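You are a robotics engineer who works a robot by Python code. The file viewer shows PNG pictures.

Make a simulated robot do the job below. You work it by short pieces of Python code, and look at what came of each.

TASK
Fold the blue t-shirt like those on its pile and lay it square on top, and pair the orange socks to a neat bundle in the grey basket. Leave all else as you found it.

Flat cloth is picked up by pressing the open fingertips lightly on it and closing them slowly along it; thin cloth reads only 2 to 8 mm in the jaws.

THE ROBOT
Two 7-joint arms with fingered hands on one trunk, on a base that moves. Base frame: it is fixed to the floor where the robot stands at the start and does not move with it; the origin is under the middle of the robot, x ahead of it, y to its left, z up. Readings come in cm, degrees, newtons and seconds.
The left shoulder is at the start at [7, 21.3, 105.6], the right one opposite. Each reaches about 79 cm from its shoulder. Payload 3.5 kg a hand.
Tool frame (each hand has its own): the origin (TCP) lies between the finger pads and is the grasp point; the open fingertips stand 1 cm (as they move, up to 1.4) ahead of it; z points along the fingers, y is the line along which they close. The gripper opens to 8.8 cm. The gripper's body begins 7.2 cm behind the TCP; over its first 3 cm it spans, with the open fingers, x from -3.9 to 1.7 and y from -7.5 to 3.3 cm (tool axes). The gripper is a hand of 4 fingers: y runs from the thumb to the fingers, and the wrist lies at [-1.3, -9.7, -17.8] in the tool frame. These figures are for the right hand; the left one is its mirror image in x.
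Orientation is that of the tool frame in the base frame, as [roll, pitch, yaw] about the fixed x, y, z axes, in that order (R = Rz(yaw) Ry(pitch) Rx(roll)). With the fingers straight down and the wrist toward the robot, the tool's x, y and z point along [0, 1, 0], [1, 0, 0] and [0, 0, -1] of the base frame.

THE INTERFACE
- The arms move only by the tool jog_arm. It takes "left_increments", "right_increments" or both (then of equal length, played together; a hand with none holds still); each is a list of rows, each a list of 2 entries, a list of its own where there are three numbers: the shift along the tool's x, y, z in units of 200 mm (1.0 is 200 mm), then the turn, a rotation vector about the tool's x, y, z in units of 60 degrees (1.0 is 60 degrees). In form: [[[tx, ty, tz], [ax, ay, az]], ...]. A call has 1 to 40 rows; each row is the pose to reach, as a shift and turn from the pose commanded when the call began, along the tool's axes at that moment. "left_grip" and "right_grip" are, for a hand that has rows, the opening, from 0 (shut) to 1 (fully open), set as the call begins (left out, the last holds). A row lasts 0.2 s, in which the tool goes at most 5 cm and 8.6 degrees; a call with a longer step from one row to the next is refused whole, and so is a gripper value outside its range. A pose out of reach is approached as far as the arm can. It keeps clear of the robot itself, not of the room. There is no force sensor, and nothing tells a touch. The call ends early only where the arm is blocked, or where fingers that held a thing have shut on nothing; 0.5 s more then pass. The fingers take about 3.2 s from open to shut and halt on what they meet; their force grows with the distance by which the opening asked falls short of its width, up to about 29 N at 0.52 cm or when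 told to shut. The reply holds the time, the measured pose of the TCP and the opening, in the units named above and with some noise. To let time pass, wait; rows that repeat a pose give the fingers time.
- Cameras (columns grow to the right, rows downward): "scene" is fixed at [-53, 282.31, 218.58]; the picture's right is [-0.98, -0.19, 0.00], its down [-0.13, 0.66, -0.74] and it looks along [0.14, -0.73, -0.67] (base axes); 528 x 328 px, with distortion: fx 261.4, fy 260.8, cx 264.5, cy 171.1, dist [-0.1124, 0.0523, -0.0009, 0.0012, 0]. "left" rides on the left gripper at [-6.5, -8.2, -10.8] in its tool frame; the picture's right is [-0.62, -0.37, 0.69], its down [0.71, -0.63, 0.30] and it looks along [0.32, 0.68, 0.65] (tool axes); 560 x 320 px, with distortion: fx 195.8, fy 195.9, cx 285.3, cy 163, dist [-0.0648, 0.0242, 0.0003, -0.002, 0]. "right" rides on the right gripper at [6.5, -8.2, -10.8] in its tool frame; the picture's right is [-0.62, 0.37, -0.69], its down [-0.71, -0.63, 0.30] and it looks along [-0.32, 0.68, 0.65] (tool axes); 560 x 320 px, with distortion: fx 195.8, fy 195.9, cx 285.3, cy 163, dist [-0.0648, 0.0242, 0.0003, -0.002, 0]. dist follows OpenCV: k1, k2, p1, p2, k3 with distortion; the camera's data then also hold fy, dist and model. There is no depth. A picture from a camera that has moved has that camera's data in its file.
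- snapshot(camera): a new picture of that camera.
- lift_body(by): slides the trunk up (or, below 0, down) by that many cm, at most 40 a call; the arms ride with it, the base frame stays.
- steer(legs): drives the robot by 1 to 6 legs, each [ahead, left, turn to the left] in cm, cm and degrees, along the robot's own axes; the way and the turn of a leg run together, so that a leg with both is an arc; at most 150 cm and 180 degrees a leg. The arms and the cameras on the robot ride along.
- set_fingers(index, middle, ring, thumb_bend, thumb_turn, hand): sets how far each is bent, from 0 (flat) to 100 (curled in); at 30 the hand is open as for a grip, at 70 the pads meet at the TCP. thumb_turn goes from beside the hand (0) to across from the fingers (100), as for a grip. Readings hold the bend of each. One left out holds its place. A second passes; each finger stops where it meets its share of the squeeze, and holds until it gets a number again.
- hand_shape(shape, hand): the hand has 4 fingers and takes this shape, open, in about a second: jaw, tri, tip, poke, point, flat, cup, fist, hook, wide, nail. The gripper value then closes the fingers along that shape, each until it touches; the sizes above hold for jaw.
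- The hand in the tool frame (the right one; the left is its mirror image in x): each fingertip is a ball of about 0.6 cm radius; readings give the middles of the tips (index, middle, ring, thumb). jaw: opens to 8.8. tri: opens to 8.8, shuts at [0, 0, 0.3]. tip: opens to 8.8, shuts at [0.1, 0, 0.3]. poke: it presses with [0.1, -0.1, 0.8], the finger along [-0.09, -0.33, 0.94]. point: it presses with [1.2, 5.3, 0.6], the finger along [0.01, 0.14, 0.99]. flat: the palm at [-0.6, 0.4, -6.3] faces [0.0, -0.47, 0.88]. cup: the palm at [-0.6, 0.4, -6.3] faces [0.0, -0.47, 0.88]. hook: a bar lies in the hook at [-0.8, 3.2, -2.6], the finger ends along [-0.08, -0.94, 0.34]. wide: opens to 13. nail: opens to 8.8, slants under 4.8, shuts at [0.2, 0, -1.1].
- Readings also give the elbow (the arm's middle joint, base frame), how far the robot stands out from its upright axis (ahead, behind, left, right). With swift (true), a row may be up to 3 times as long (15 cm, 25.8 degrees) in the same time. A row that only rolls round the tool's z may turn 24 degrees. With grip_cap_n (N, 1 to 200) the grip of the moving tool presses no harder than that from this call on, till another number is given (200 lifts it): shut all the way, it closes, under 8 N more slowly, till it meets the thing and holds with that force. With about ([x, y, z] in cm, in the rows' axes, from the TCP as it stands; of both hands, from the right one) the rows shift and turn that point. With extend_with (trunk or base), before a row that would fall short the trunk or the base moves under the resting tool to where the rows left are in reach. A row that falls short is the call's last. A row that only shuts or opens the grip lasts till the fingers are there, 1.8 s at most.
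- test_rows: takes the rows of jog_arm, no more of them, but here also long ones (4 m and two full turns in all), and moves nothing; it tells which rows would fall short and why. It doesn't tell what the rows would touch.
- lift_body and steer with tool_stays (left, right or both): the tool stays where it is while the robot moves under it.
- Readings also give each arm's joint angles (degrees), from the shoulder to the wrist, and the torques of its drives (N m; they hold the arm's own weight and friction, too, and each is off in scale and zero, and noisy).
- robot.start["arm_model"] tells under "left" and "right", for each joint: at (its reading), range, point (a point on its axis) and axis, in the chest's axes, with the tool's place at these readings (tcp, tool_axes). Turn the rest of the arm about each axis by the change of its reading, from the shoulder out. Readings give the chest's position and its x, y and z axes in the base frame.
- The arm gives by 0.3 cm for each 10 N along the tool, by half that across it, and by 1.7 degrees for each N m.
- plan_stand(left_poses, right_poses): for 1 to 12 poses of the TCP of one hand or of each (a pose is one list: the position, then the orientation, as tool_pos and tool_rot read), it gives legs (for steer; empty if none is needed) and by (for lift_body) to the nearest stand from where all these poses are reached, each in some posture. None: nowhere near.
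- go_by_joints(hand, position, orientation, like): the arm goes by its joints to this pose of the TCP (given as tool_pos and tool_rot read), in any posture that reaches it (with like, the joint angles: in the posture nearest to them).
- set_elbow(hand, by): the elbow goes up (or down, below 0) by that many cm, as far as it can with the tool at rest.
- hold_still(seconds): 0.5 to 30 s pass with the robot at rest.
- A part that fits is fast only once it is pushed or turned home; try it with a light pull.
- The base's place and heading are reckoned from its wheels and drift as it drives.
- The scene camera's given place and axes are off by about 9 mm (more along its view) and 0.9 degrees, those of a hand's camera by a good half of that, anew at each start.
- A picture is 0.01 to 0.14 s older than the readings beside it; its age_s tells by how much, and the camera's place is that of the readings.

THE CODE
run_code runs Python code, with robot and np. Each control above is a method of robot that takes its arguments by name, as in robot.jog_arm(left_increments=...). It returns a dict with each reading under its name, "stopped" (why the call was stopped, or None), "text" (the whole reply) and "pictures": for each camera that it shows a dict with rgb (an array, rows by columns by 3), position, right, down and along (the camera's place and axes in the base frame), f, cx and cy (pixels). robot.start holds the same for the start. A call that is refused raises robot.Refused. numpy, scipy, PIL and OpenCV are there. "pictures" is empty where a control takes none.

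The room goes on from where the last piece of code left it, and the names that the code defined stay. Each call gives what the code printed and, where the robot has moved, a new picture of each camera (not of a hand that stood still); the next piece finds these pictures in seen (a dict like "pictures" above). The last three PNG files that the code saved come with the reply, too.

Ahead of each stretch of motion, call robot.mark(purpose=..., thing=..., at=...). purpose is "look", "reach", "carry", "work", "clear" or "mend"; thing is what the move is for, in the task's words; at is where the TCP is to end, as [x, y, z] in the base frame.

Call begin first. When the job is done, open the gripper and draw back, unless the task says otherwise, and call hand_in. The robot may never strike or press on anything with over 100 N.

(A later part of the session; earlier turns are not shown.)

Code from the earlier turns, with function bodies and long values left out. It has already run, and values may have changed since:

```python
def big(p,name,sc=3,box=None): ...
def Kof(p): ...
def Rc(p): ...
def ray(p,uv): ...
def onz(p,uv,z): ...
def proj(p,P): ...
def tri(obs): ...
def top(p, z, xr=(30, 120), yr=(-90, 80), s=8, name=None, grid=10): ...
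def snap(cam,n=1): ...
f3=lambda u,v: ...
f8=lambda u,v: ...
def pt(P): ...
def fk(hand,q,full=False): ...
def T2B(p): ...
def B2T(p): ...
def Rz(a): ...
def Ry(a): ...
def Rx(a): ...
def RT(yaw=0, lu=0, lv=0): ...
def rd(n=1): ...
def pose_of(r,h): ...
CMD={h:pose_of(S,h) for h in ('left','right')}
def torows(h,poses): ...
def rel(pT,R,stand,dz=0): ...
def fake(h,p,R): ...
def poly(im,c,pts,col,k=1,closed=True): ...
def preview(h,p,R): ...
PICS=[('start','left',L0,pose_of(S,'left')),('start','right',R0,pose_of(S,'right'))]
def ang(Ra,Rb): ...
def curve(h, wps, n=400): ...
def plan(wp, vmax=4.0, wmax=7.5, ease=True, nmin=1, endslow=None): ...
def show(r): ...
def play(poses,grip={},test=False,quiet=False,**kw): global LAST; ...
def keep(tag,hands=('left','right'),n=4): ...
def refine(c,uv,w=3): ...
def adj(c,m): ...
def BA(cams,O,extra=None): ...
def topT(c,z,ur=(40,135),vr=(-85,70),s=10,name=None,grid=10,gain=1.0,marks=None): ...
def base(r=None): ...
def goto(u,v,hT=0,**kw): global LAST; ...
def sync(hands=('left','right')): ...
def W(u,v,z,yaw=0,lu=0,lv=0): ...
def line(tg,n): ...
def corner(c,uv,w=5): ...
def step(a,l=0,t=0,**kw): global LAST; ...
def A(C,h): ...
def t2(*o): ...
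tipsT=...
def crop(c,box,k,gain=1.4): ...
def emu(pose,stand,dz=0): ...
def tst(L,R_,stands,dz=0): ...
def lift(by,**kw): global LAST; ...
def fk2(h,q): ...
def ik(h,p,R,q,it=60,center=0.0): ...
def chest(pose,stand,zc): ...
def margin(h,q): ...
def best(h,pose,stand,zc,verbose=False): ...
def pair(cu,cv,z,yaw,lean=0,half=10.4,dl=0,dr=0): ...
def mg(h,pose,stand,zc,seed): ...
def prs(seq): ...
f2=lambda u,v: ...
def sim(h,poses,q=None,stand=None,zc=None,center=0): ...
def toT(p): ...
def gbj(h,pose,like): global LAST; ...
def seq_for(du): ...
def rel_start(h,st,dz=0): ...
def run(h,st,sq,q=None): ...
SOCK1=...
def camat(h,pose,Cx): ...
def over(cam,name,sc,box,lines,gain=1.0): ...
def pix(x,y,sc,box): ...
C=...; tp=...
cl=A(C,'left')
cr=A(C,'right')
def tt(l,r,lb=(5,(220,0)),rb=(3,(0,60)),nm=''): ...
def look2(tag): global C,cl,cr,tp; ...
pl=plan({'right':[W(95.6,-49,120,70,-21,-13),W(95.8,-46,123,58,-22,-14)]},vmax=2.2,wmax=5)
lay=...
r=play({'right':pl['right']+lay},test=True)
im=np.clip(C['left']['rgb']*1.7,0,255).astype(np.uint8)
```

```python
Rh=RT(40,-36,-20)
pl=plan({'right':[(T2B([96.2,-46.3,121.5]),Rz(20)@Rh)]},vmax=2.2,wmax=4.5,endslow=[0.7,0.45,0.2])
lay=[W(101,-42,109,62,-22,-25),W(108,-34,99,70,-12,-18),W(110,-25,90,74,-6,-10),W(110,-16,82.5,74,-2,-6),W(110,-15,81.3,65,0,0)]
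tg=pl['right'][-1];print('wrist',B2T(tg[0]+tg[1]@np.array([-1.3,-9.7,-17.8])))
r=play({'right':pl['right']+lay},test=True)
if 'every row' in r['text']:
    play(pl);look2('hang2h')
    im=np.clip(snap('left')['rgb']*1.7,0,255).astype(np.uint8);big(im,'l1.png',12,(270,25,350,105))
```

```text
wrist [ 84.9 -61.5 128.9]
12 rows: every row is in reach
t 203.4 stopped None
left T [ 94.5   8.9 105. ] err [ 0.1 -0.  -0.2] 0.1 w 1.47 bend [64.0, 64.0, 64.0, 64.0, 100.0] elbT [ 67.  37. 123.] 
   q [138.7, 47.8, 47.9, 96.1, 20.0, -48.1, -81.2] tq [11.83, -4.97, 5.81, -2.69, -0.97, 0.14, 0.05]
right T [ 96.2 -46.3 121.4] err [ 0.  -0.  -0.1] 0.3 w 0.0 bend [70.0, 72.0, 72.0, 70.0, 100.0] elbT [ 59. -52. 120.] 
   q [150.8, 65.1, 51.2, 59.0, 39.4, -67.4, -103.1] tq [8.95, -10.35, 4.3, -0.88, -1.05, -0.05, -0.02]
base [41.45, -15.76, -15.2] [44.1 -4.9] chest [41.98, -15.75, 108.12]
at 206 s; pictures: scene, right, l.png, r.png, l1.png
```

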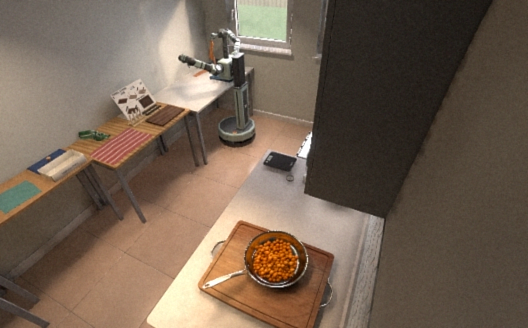

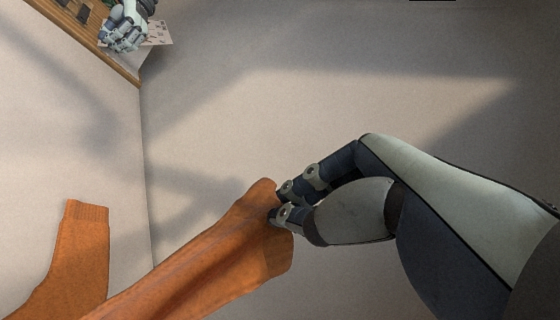

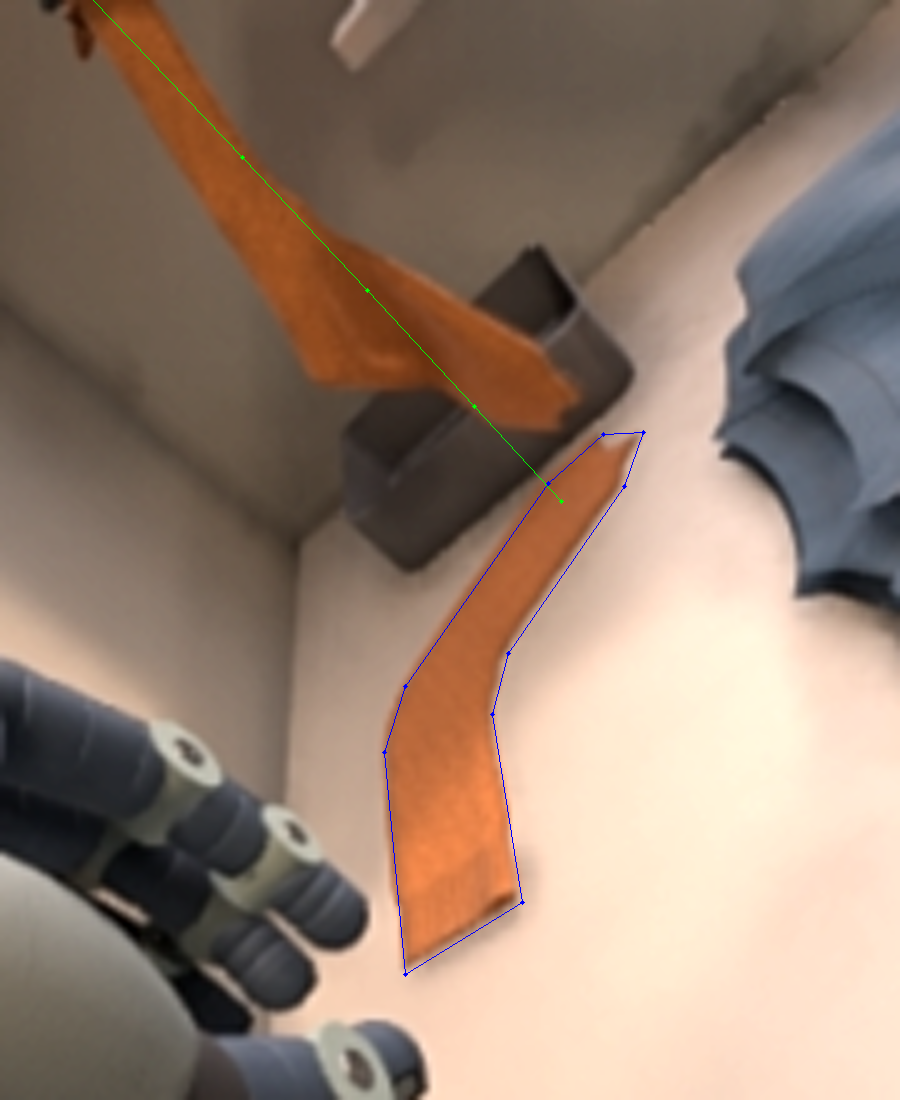

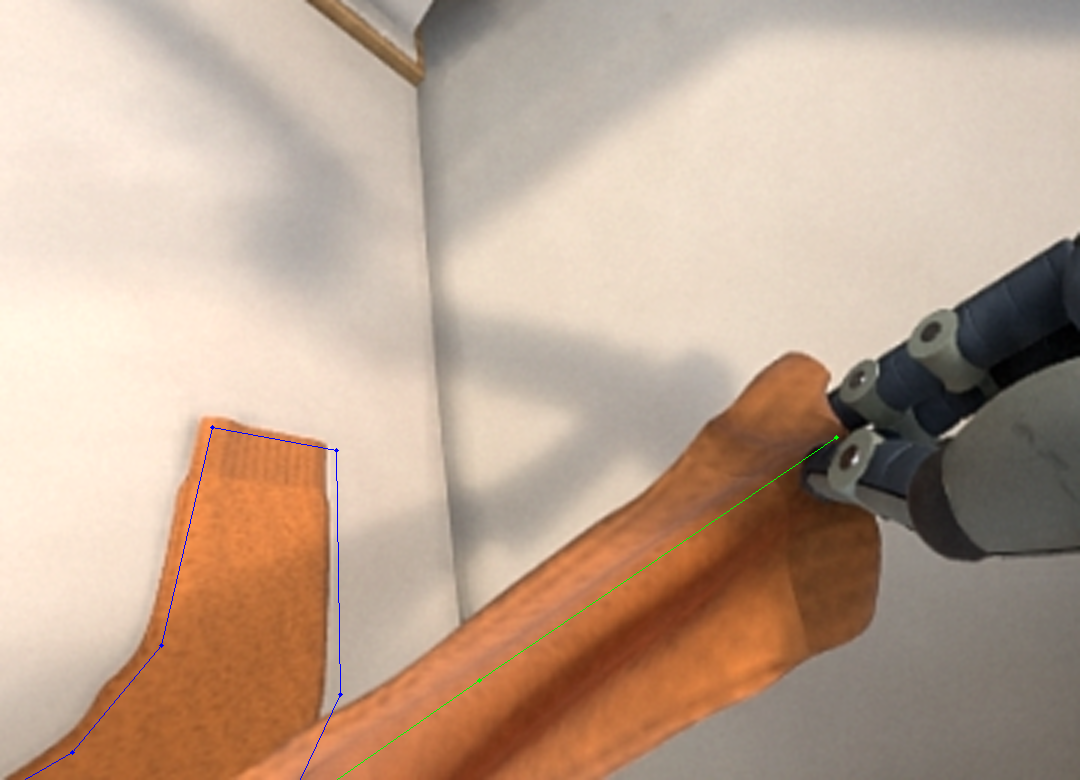

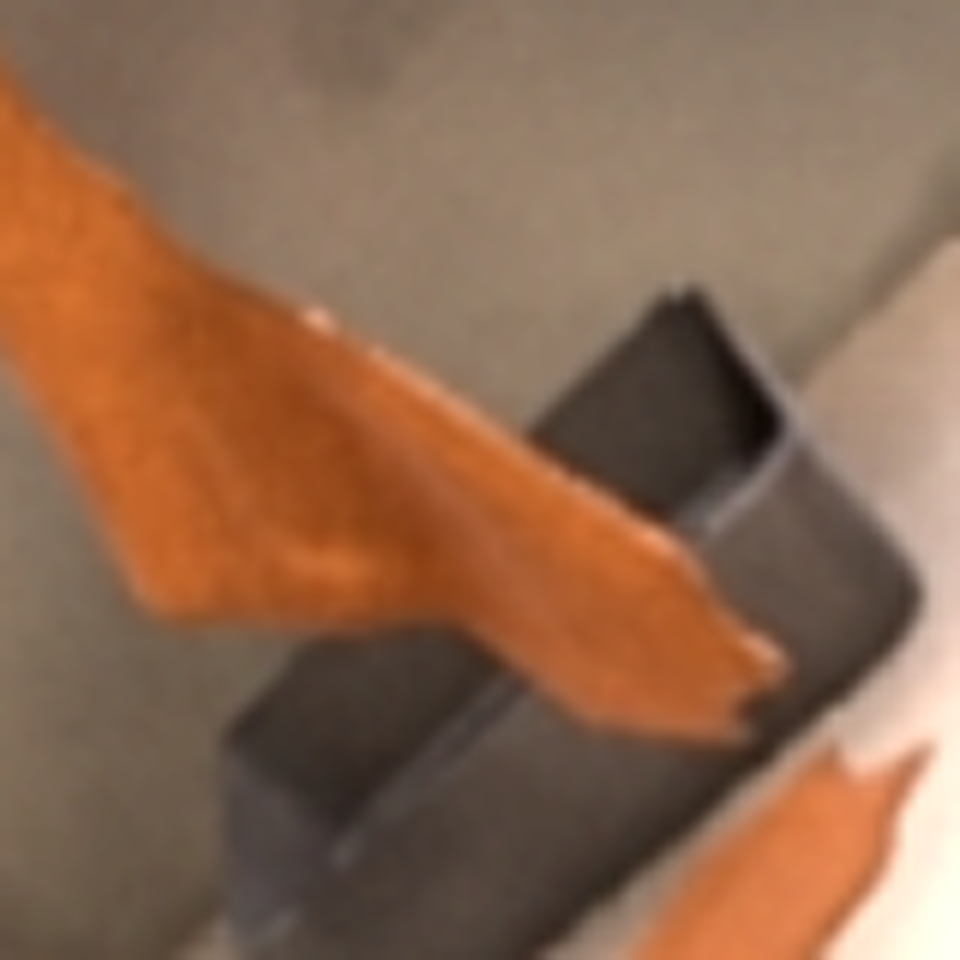

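```python
for nm,l in [('tip1',(578,398)),('tip2',(560,428)),('sole',(497,425)),('instep',(538,345)),('heel',(313,380))]:
    d=ray(cl,pix(*l,5,(220,0)));o=np.array(cl['position']);oT=B2T(o);dT=B2T(o+d)-oT
    print(nm,[( (oT+dT*(v-oT[1])/dT[1]).round(1).tolist(),np.linalg.norm(oT+dT*(v-oT[1])/dT[1]-tp).round(1)) for v in (-42,-45,-48)])
S=snap('scene',8);over(S,'s.png',14,np.array([185,22,245,88]),[],1.0)
```

```text
tip1 [([90.7, -42.0, 87.5], np.float64(34.6)), ([91.0, -45.0, 86.2], np.float64(35.6)), ([91.2, -48.0, 84.9], np.float64(36.9))]
tip2 [([92.6, -42.0, 86.8], np.float64(35.1)), ([93.0, -45.0, 85.4], np.float64(36.1)), ([93.3, -48.0, 84.1], np.float64(37.5))]
sole [([95.3, -42.0, 89.7], np.float64(32.0)), ([95.7, -45.0, 88.5], np.float64(32.9)), ([96.2, -48.0, 87.3], np.float64(34.1))]
instep [([90.5, -42.0, 91.7], np.float64(30.5)), ([90.8, -45.0, 90.6], np.float64(31.3)), ([91.0, -48.0, 89.5], np.float64(32.4))]
heel [([101.3, -42.0, 99.7], np.float64(22.7)), ([102.0, -45.0, 99.0], np.float64(23.2)), ([102.8, -48.0, 98.3], np.float64(24.1))]
at 206 s; pictures: s.png
```

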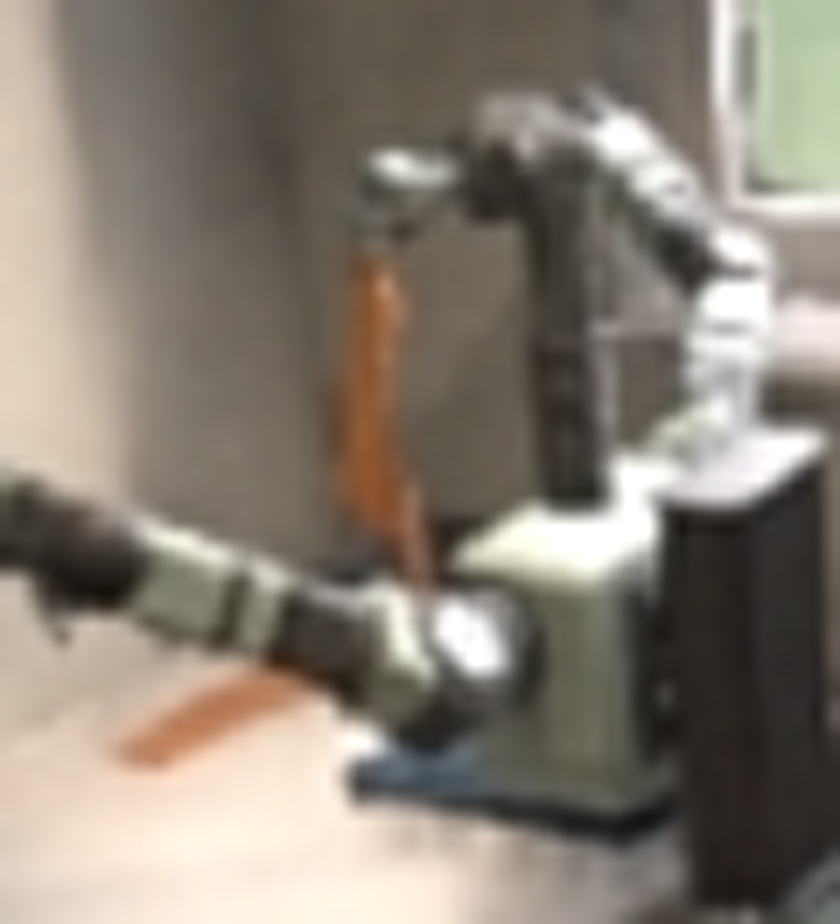

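```python
Rq=CMD['right'][1]
wp=[(T2B([95.3,-49.3,119.3]),Rq),(T2B([95.3,-49.6,117.2]),Rq),(T2B([97.2,-46.3,114.0]),Rq),(T2B([101,-40.5,107.8]),RT(62,-24,-28))]
pl=plan({'right':wp},vmax=1.6,wmax=4.5)
print(np.array([B2T(p) for p,R in pl['right']]).T)
print('wrist v',min(B2T(p+R@np.array([-1.3,-9.7,-17.8]))[1] for p,R in pl['right']))
r=play({'right':pl['right']+lay[1:]},test=True)
if 'every row' in r['text']:
    robot.mark(purpose='carry',thing='orange sock',at=[float(x) for x in T2B([109.3,-17,82.3])])
    play(pl);look2('lay1')
    im=np.clip(snap('left',4)['rgb']*1.5,0,255).astype(np.uint8);big(im,'l1.png',12,(280,50,360,130))
```

```text
[[ 96.   95.7  95.4  95.3  95.3  95.8  96.5  97.1  97.7  98.4  99.   99.7 100.3 100.8 101. ]
 [-46.8 -47.8 -48.9 -49.5 -49.6 -48.7 -47.6 -46.4 -45.4 -44.4 -43.4 -42.5 -41.5 -40.8 -40.5]
 [121.4 120.9 120.  118.5 117.  115.8 115.  114.1 113.1 112.1 111.  110.  108.9 108.2 107.8]]
wrist v -64.74653469429705
19 rows: every row is in reach
t 209.3 stopped None
left T [ 94.5   8.9 105. ] err [ 0.1 -0.  -0.2] 0.1 w 1.47 bend [64.0, 64.0, 64.0, 64.0, 100.0] elbT [ 67.  37. 123.] 
   q [138.7, 47.8, 47.9, 96.2, 20.0, -48.1, -81.2] tq [11.68, -4.83, 5.78, -2.75, -0.97, 0.12, 0.06]
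right T [101.1 -40.5 107.7] err [ 0.1 -0.  -0.1] 0.1 w 0.0 bend [70.0, 72.0, 72.0, 70.0, 100.0] elbT [ 61. -53. 115.] 
   q [130.6, 69.9, 55.3, 75.5, 19.9, -53.0, -99.1] tq [9.79, -7.64, 5.88, -0.46, -1.29, 0.1, 0.02]
base [41.45, -15.76, -15.2] [44.1 -4.9] chest [42.02, -15.75, 108.12]
at 210 s; pictures: scene, right, l.png, r.png, l1.png
```

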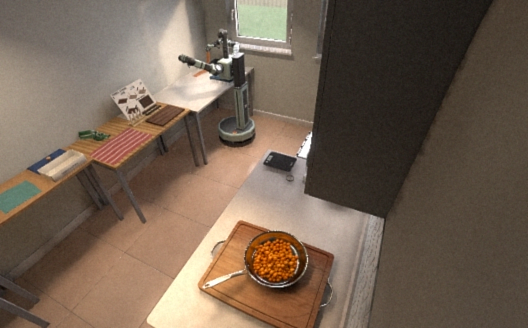

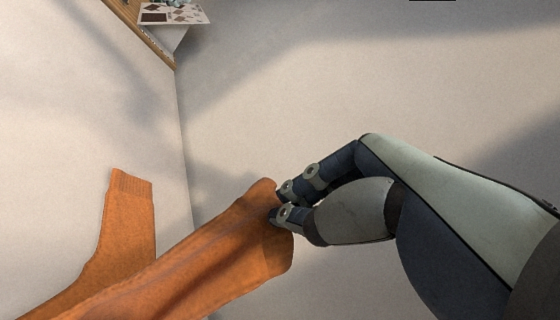

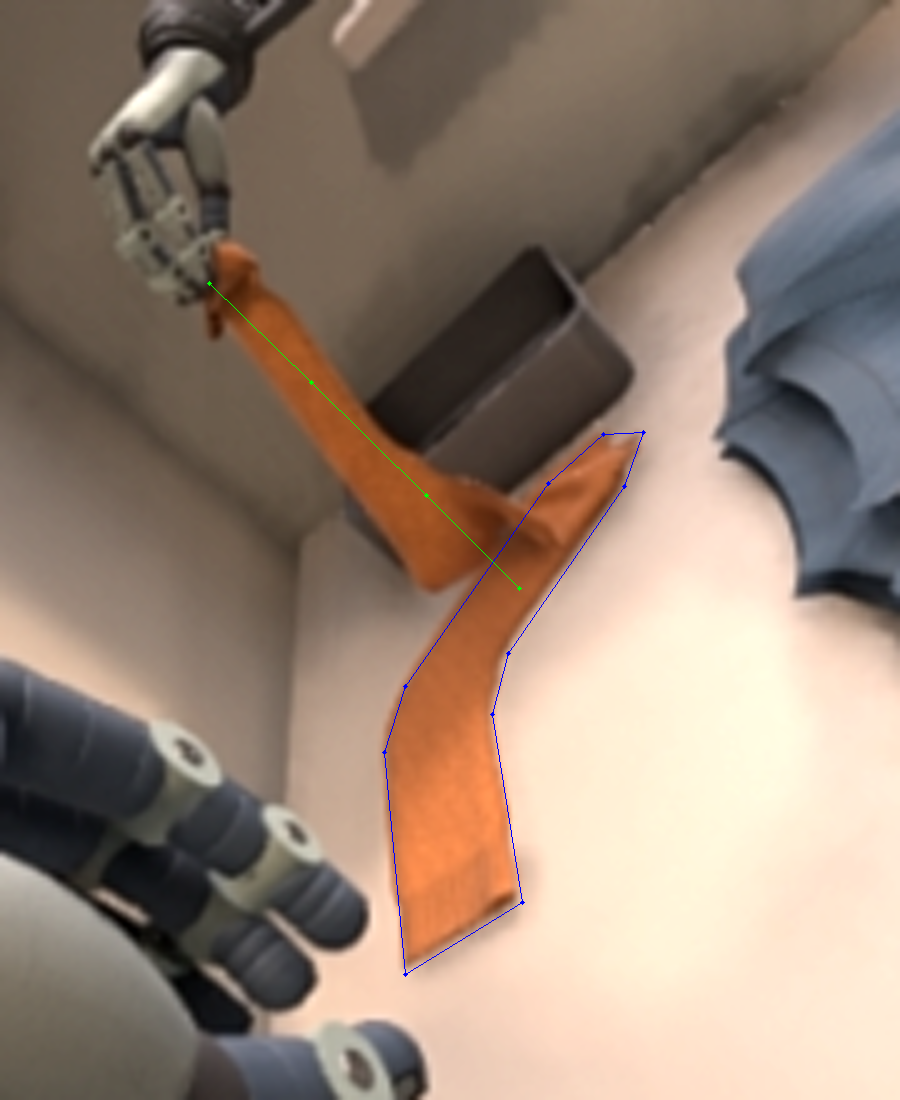

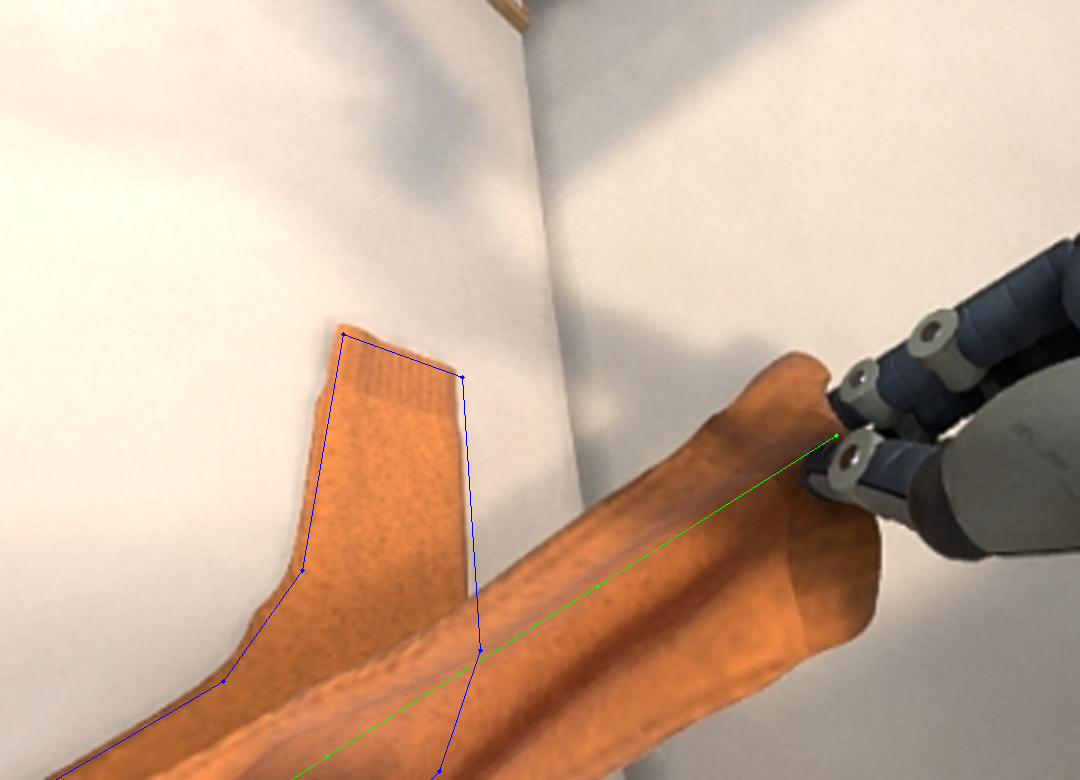

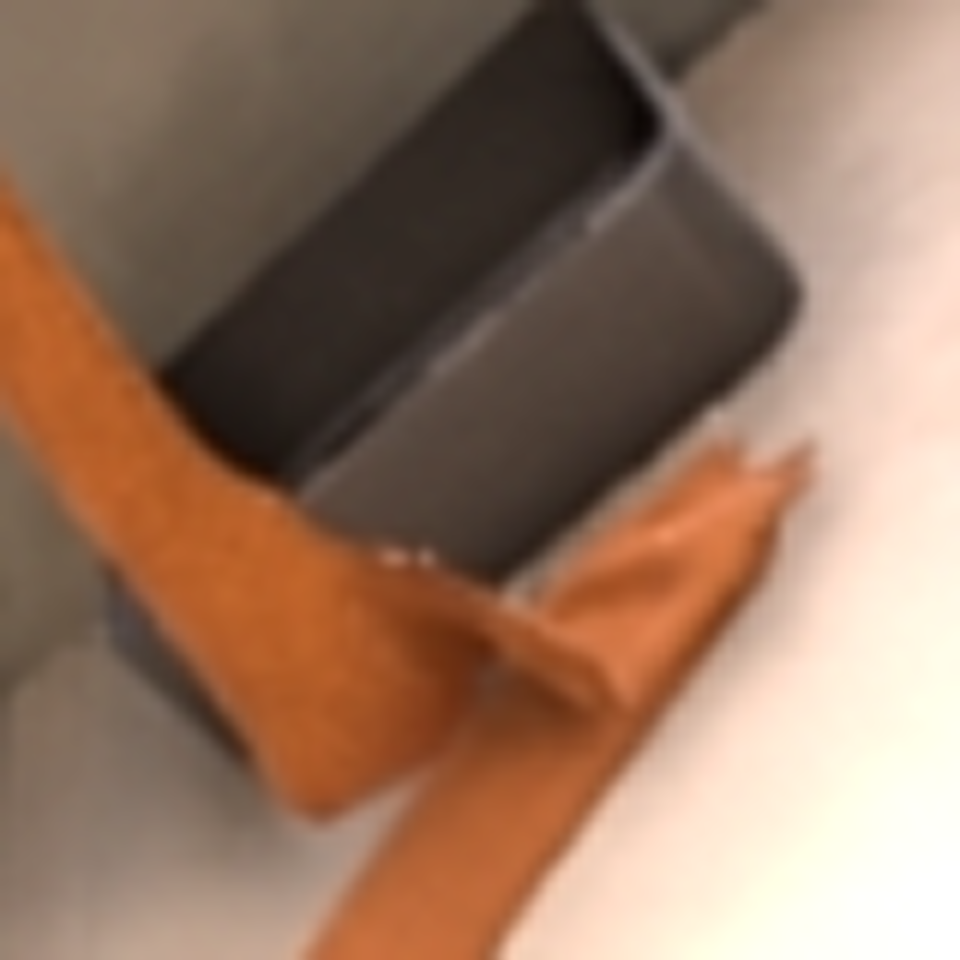

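```python
wp=[W(106,-35.5,103,66,-18,-24),W(108.7,-28.5,95.5,72,-11,-18)]
pl=plan({'right':wp},vmax=2.0,wmax=4.5)
r=play({'right':pl['right']+lay[2:]},test=True)
if 'every row' in r['text']:
    play(pl);look2('lay2')
    im=np.clip(snap('left',4)['rgb']*1.5,0,255).astype(np.uint8);big(im,'l1.png',8,(260,70,360,200))
```

```text
15 rows: every row is in reach
t 213.1 stopped None
left T [ 94.5   9.  105. ] err [ 0.1  0.  -0.1] 0.1 w 1.47 bend [64.0, 64.0, 64.0, 64.0, 100.0] elbT [ 67.  37. 123.] 
   q [138.8, 47.9, 47.9, 96.4, 20.1, -48.0, -81.2] tq [11.54, -4.81, 5.78, -2.94, -0.99, 0.11, 0.07]
right T [108.7 -28.6  95.3] err [ 0.  -0.1 -0.1] 0.5 w 0.0 bend [70.0, 72.0, 72.0, 70.0, 100.0] elbT [ 74. -44. 114.] 
   q [109.0, 40.3, 53.1, 55.7, 9.1, -57.3, -98.5] tq [15.33, -2.92, 4.53, -2.54, -1.07, 0.02, -0.01]
base [41.45, -15.76, -15.2] [44.1 -4.9] chest [42.1, -15.68, 108.12]
at 214 s; pictures: scene, right, l.png, r.png, l1.png
```

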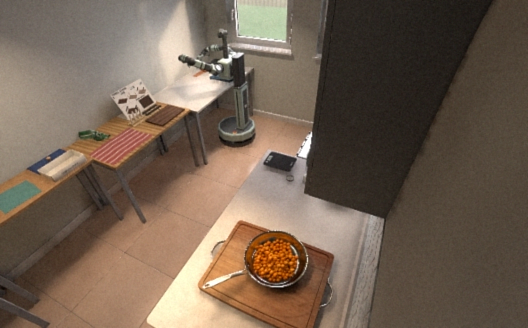

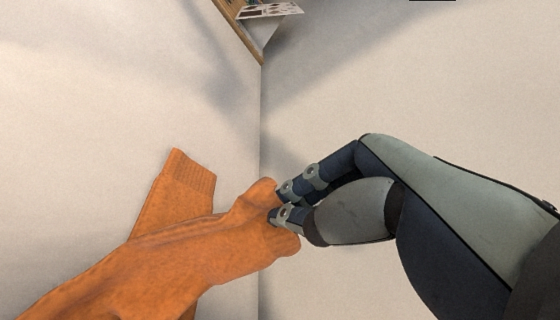

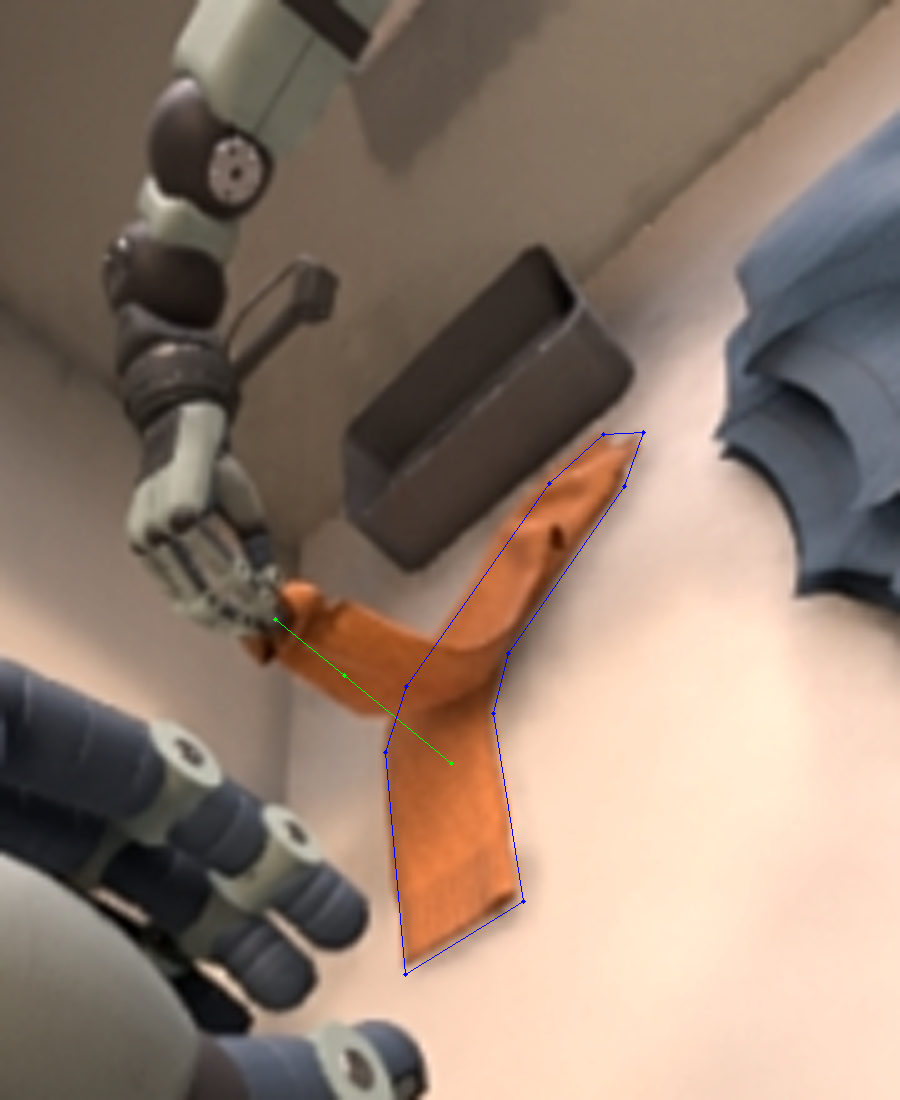

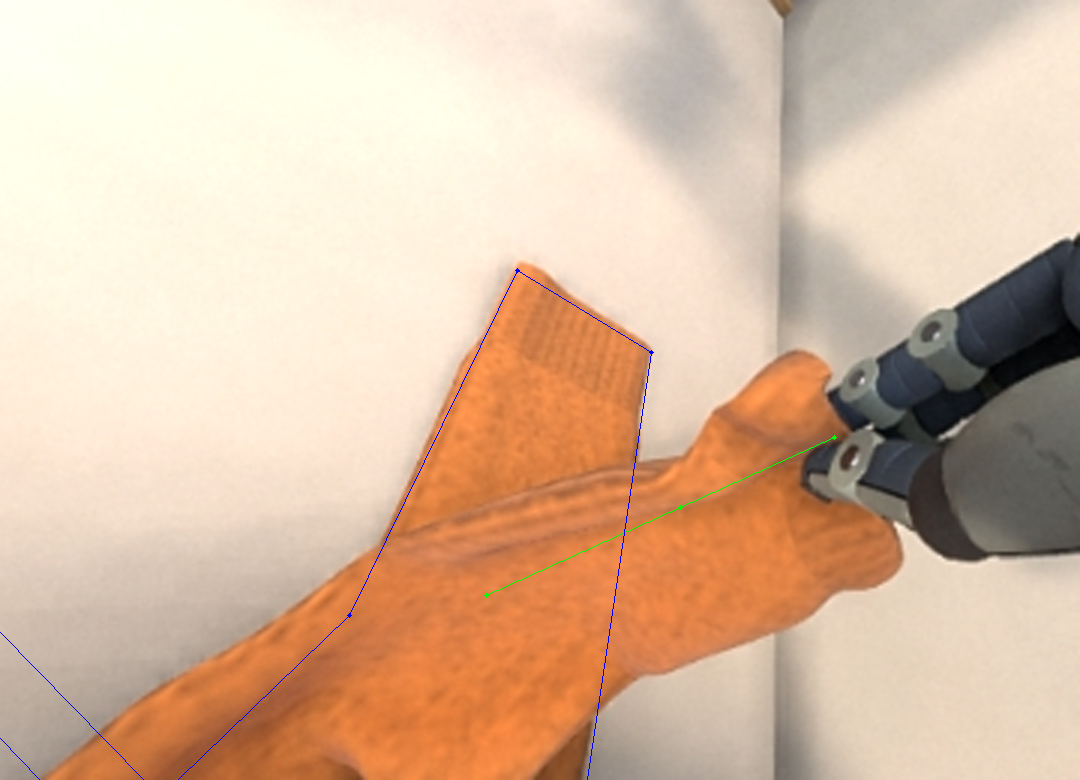

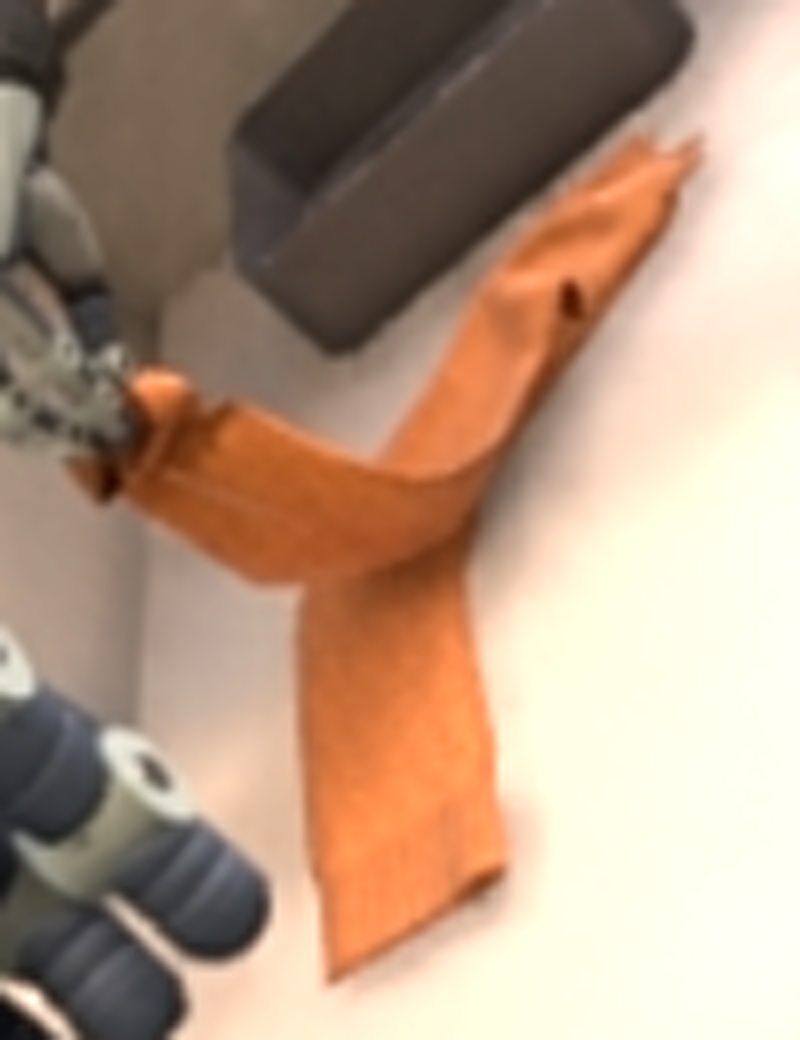

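```python
wp=[W(109.4,-22,89,75,-6,-12),W(109.5,-16.9,83.0,76,-2,-6)]
pl=plan({'right':wp},vmax=2.0,wmax=4.5)
r=play({'right':pl['right']+lay[4:]},test=True)
if 'every row' in r['text']:
    play(pl);C=keep('lay3');cl=A(C,'left');cr=A(C,'right')
    big(np.clip(C['left']['rgb']*1.4,0,255).astype(np.uint8),'l1.png',8,(250,70,370,210))
    big(C['right'],'r.png',2)
    topT(cl,81.0,(84,122),(-58,-6),20,'lt.png',grid=5,gain=1.3,marks=SOCK1)
```

```text
12 rows: every row is in reach
t 216.7 stopped None
left T [ 94.5   9.1 105. ] err [ 0.1  0.1 -0.2] 0.1 w 1.47 bend [64.0, 64.0, 64.0, 64.0, 100.0] elbT [ 67.  37. 123.] 
   q [138.9, 47.9, 47.9, 96.4, 20.1, -48.0, -81.1] tq [11.49, -5.22, 5.77, -2.82, -0.98, 0.11, 0.07]
right T [109.7 -17.1  82.9] err [ 0.1 -0.2 -0.1] 0.2 w 0.0 bend [70.0, 72.0, 72.0, 70.0, 100.0] elbT [ 80. -33. 109.] 
   q [96.3, 16.5, 46.7, 41.0, 8.8, -54.6, -95.3] tq [17.81, -0.4, 2.86, -3.27, -0.94, -0.04, -0.02]
base [41.45, -15.76, -15.2] [44.1 -4.9] chest [42.12, -15.63, 108.11]
at 217 s; pictures: scene, right, l1.png, r.png, lt.png
```

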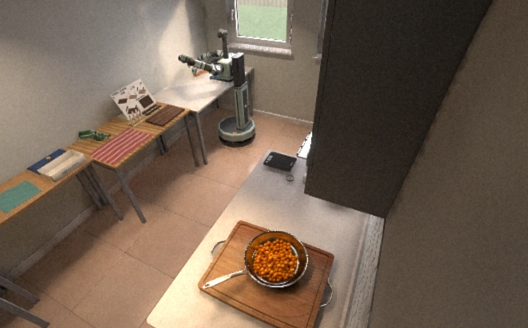

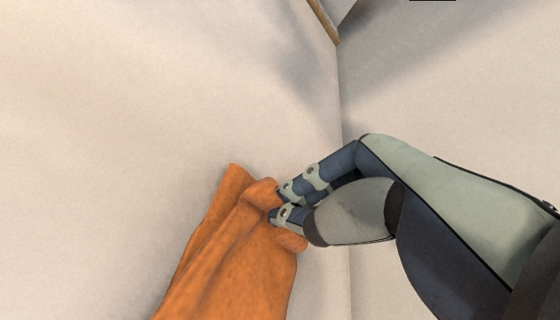

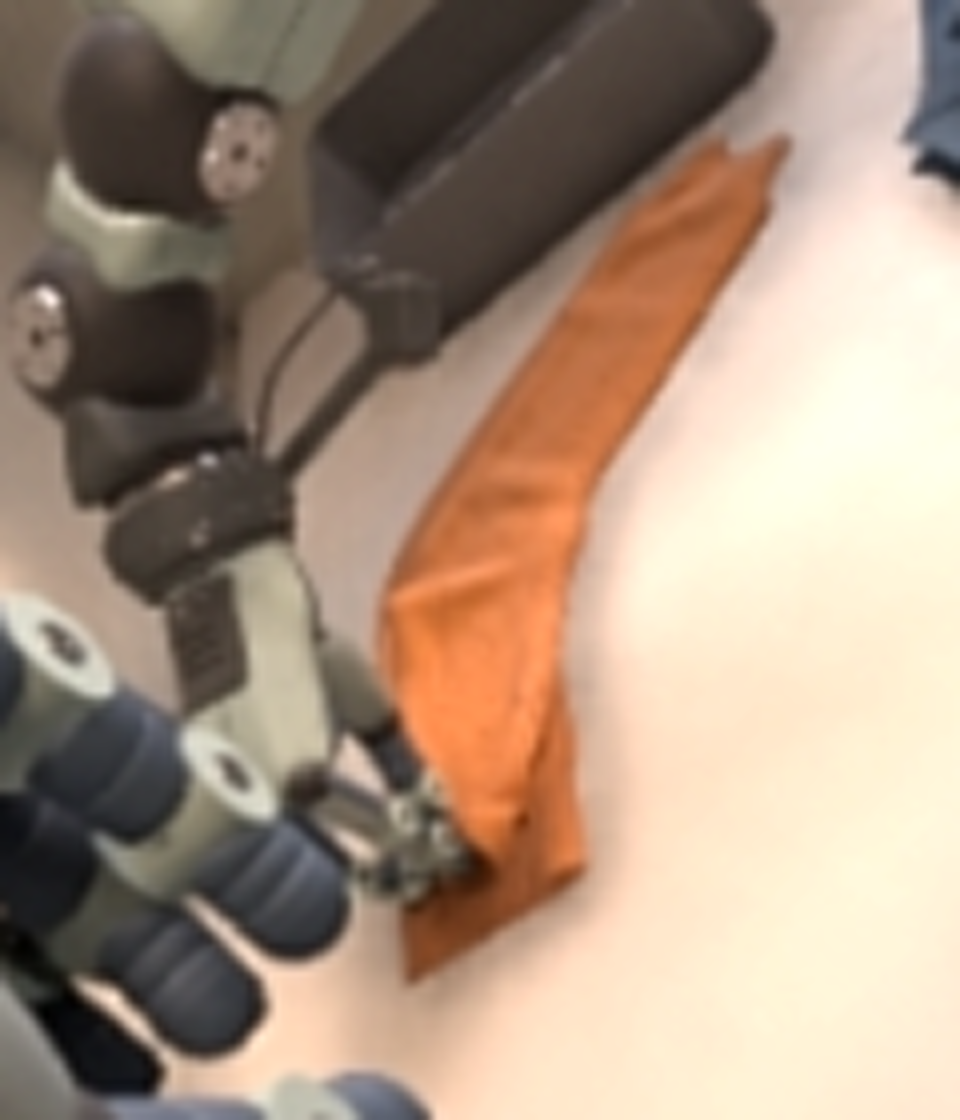

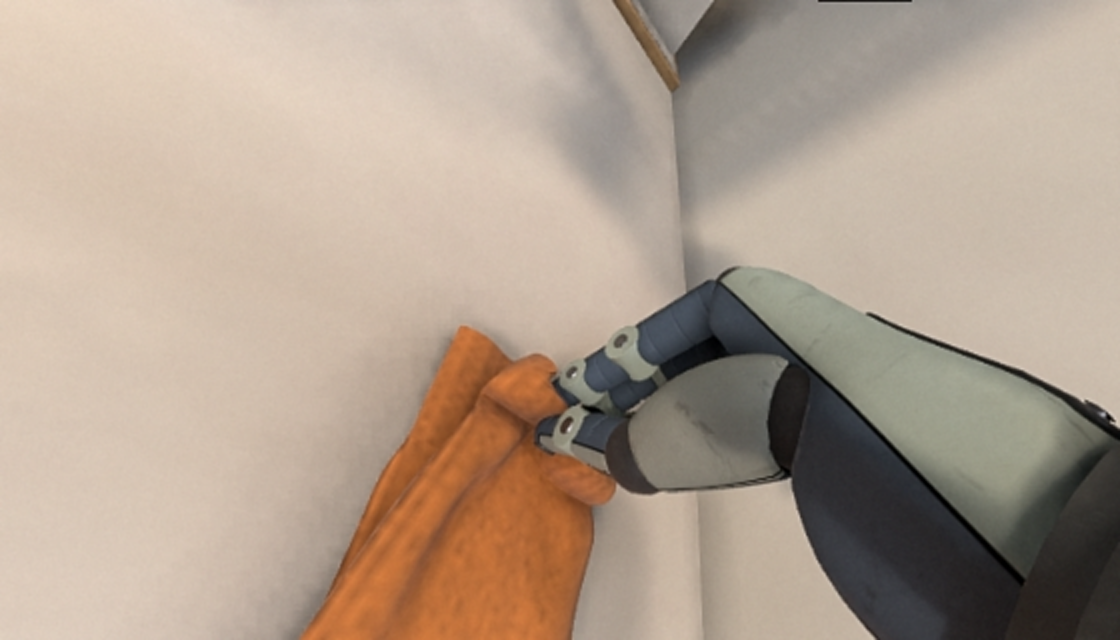

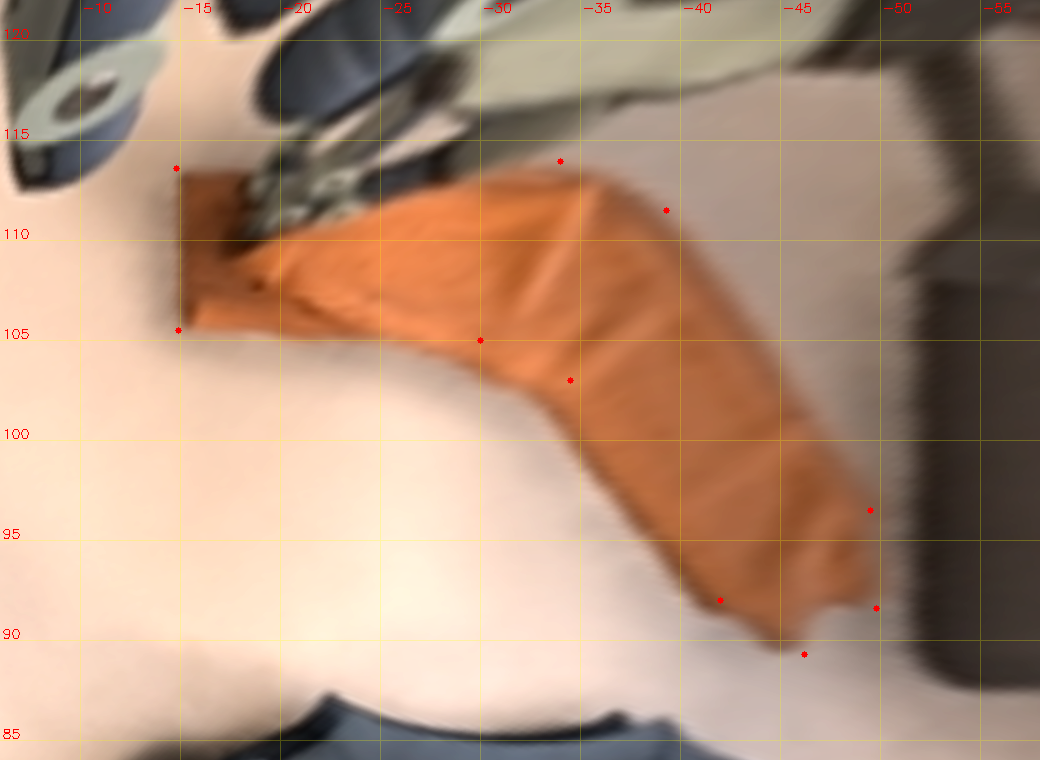

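```python
robot.mark(purpose='reach',thing='orange socks',at=[float(x) for x in T2B([109.4,-16.6,81.3])])
pl=line({'right':W(109.4,-16.5,83.0,76,-1,-2)},[0.1,0.3,0.5,0.7,0.9,1,1])
r=play(pl,test=True)
if 'every row' in r['text']:
    play(pl,grip={'right':0.5});C=keep('lay4');cl=A(C,'left');cr=A(C,'right')
    big(np.clip(C['left']['rgb']*1.4,0,255).astype(np.uint8),'l1.png',8,(250,70,370,210))
    big(C['right'],'r.png',4,(130,120,400,320))
    topT(cr,81.2,(100,120),(-30,-6),30,'rt.png',grid=2,marks=tipsT('right'))
```

```text
7 rows: every row is in reach
t 218.2 stopped None
left T [ 94.5   9.1 105. ] err [ 0.1  0.2 -0.2] 0.1 w 1.47 bend [64.0, 64.0, 64.0, 64.0, 100.0] elbT [ 67.  37. 123.] 
   q [138.9, 47.9, 47.9, 96.4, 20.1, -48.0, -81.1] tq [11.54, -5.05, 5.77, -2.83, -0.99, 0.12, 0.07]
right T [109.5 -16.7  82.9] err [ 0.1 -0.2 -0.1] 0.1 w 4.38 bend [50.0, 50.0, 50.0, 50.0, 100.0] elbT [ 80. -31. 110.] 
   q [97.8, 14.0, 44.0, 40.9, 11.0, -54.5, -94.4] tq [17.9, -0.48, 2.74, -3.42, -0.8, 0.01, -0.02]
base [41.45, -15.76, -15.2] [44.1 -4.9] chest [42.12, -15.62, 108.11]
at 218 s; pictures: scene, right, l1.png, r.png, rt.png
```

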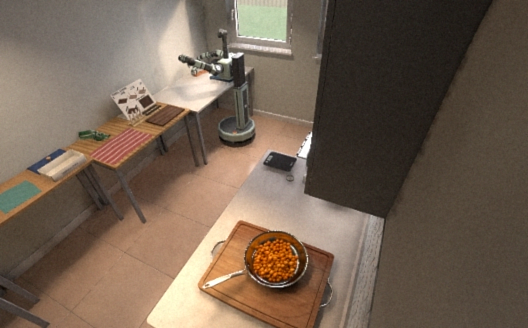

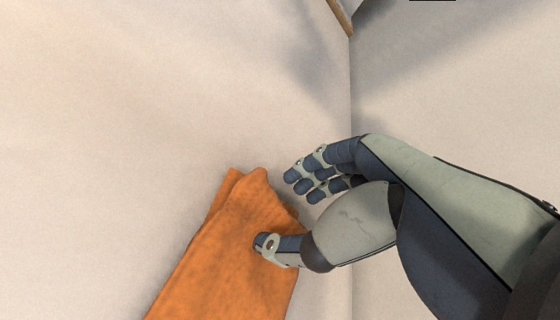

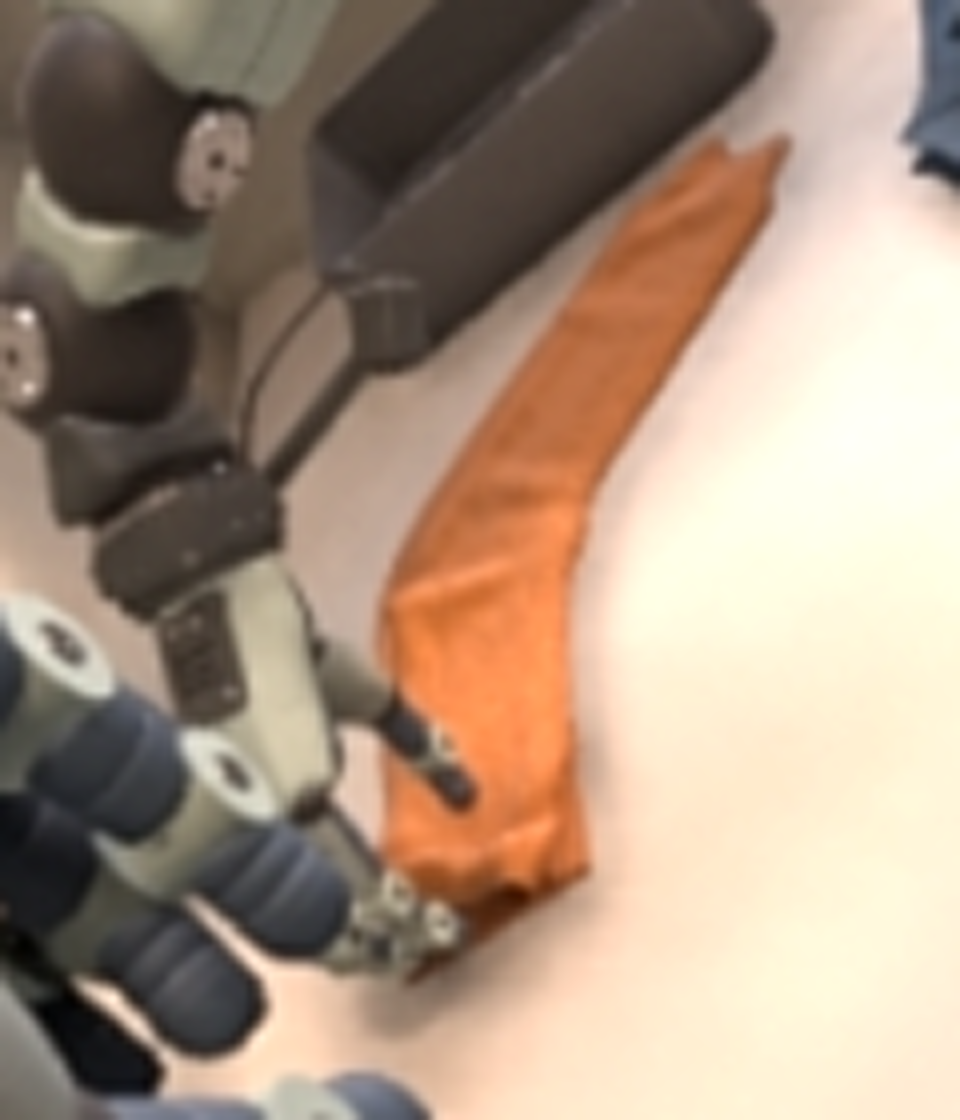

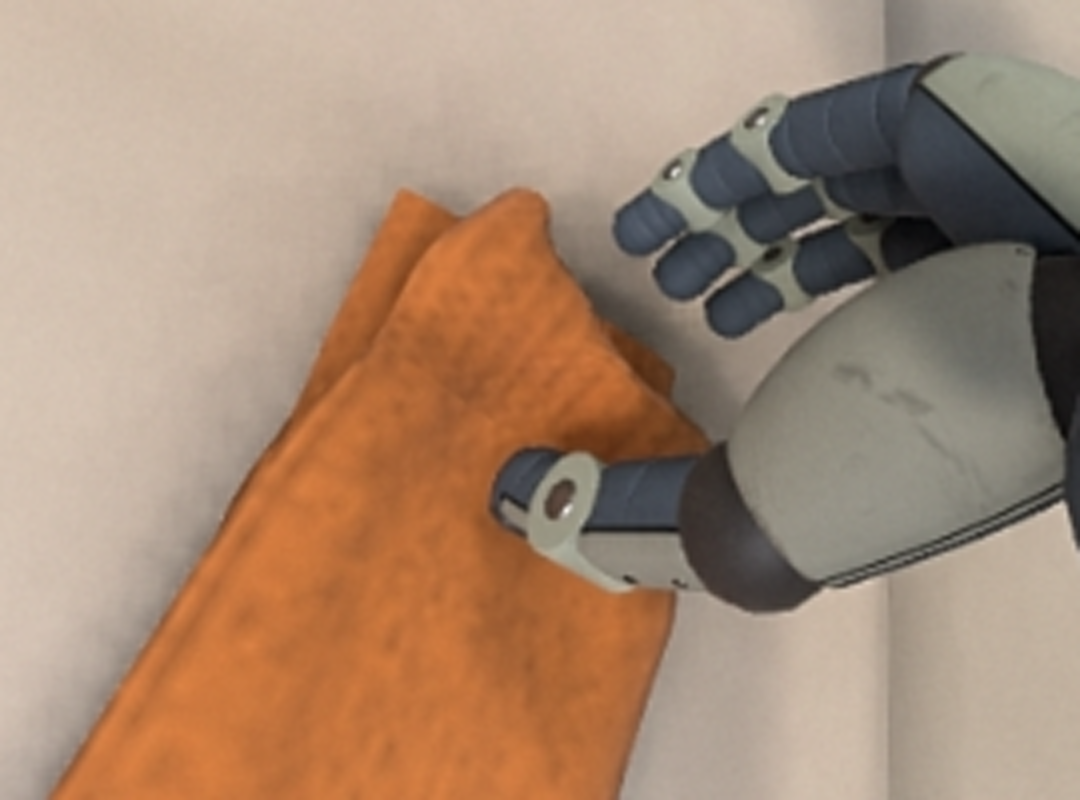

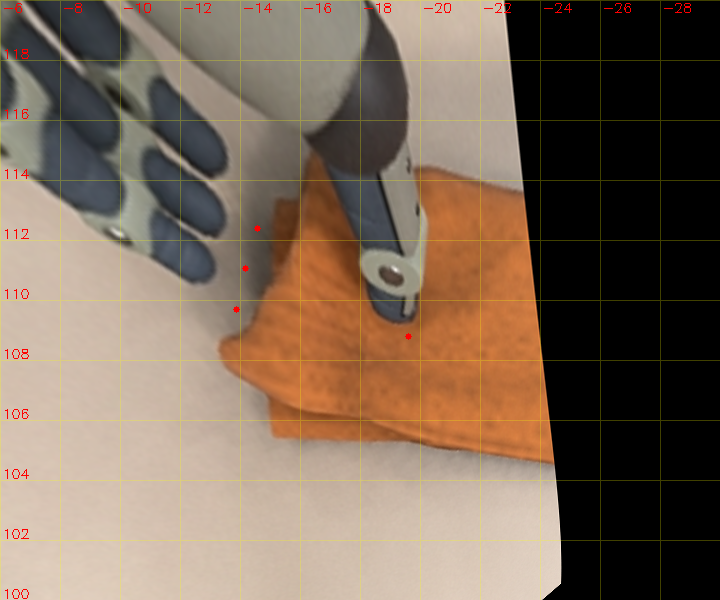

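```python
P3=W(109.3,-16.7,81.25,76,0,0)
pl=line({'right':P3},[0.4,0.75,0.93,1])
r=play(pl,test=True)
if 'every row' in r['text']:
    play(pl);print(tipsT('right'))
    C=keep('cuffs',('right',));big(C['right'],'r.png',4,(130,120,400,320))
```

```text
4 rows: every row is in reach
t 219.3 stopped None
left T [ 94.4   9.1 105. ] err [ 0.   0.2 -0.1] 0.1 w 1.47 bend [64.0, 64.0, 64.0, 64.0, 100.0] elbT [ 67.  37. 123.] 
   q [138.8, 47.9, 47.9, 96.4, 20.1, -48.0, -81.2] tq [11.1, -5.49, 5.8, -3.06, -1.05, 0.06, 0.05]
right T [109.4 -16.9  81.4] err [ 0.1 -0.2  0.2] 0.5 w 4.38 bend [50.0, 50.0, 50.0, 50.0, 100.0] elbT [ 80. -30. 109.] 
   q [96.1, 11.7, 41.9, 37.7, 11.1, -55.2, -94.2] tq [13.97, -0.77, 0.98, -2.53, -0.33, 0.07, -0.03]
base [41.45, -15.76, -15.2] [44.1 -4.9] chest [42.06, -15.56, 108.11]
[[109.6 -14.1  81. ]
 [111.  -14.4  81.1]
 [112.4 -14.8  81.4]
 [108.7 -19.8  81.3]]
at 219 s; pictures: scene, right, r.png
```

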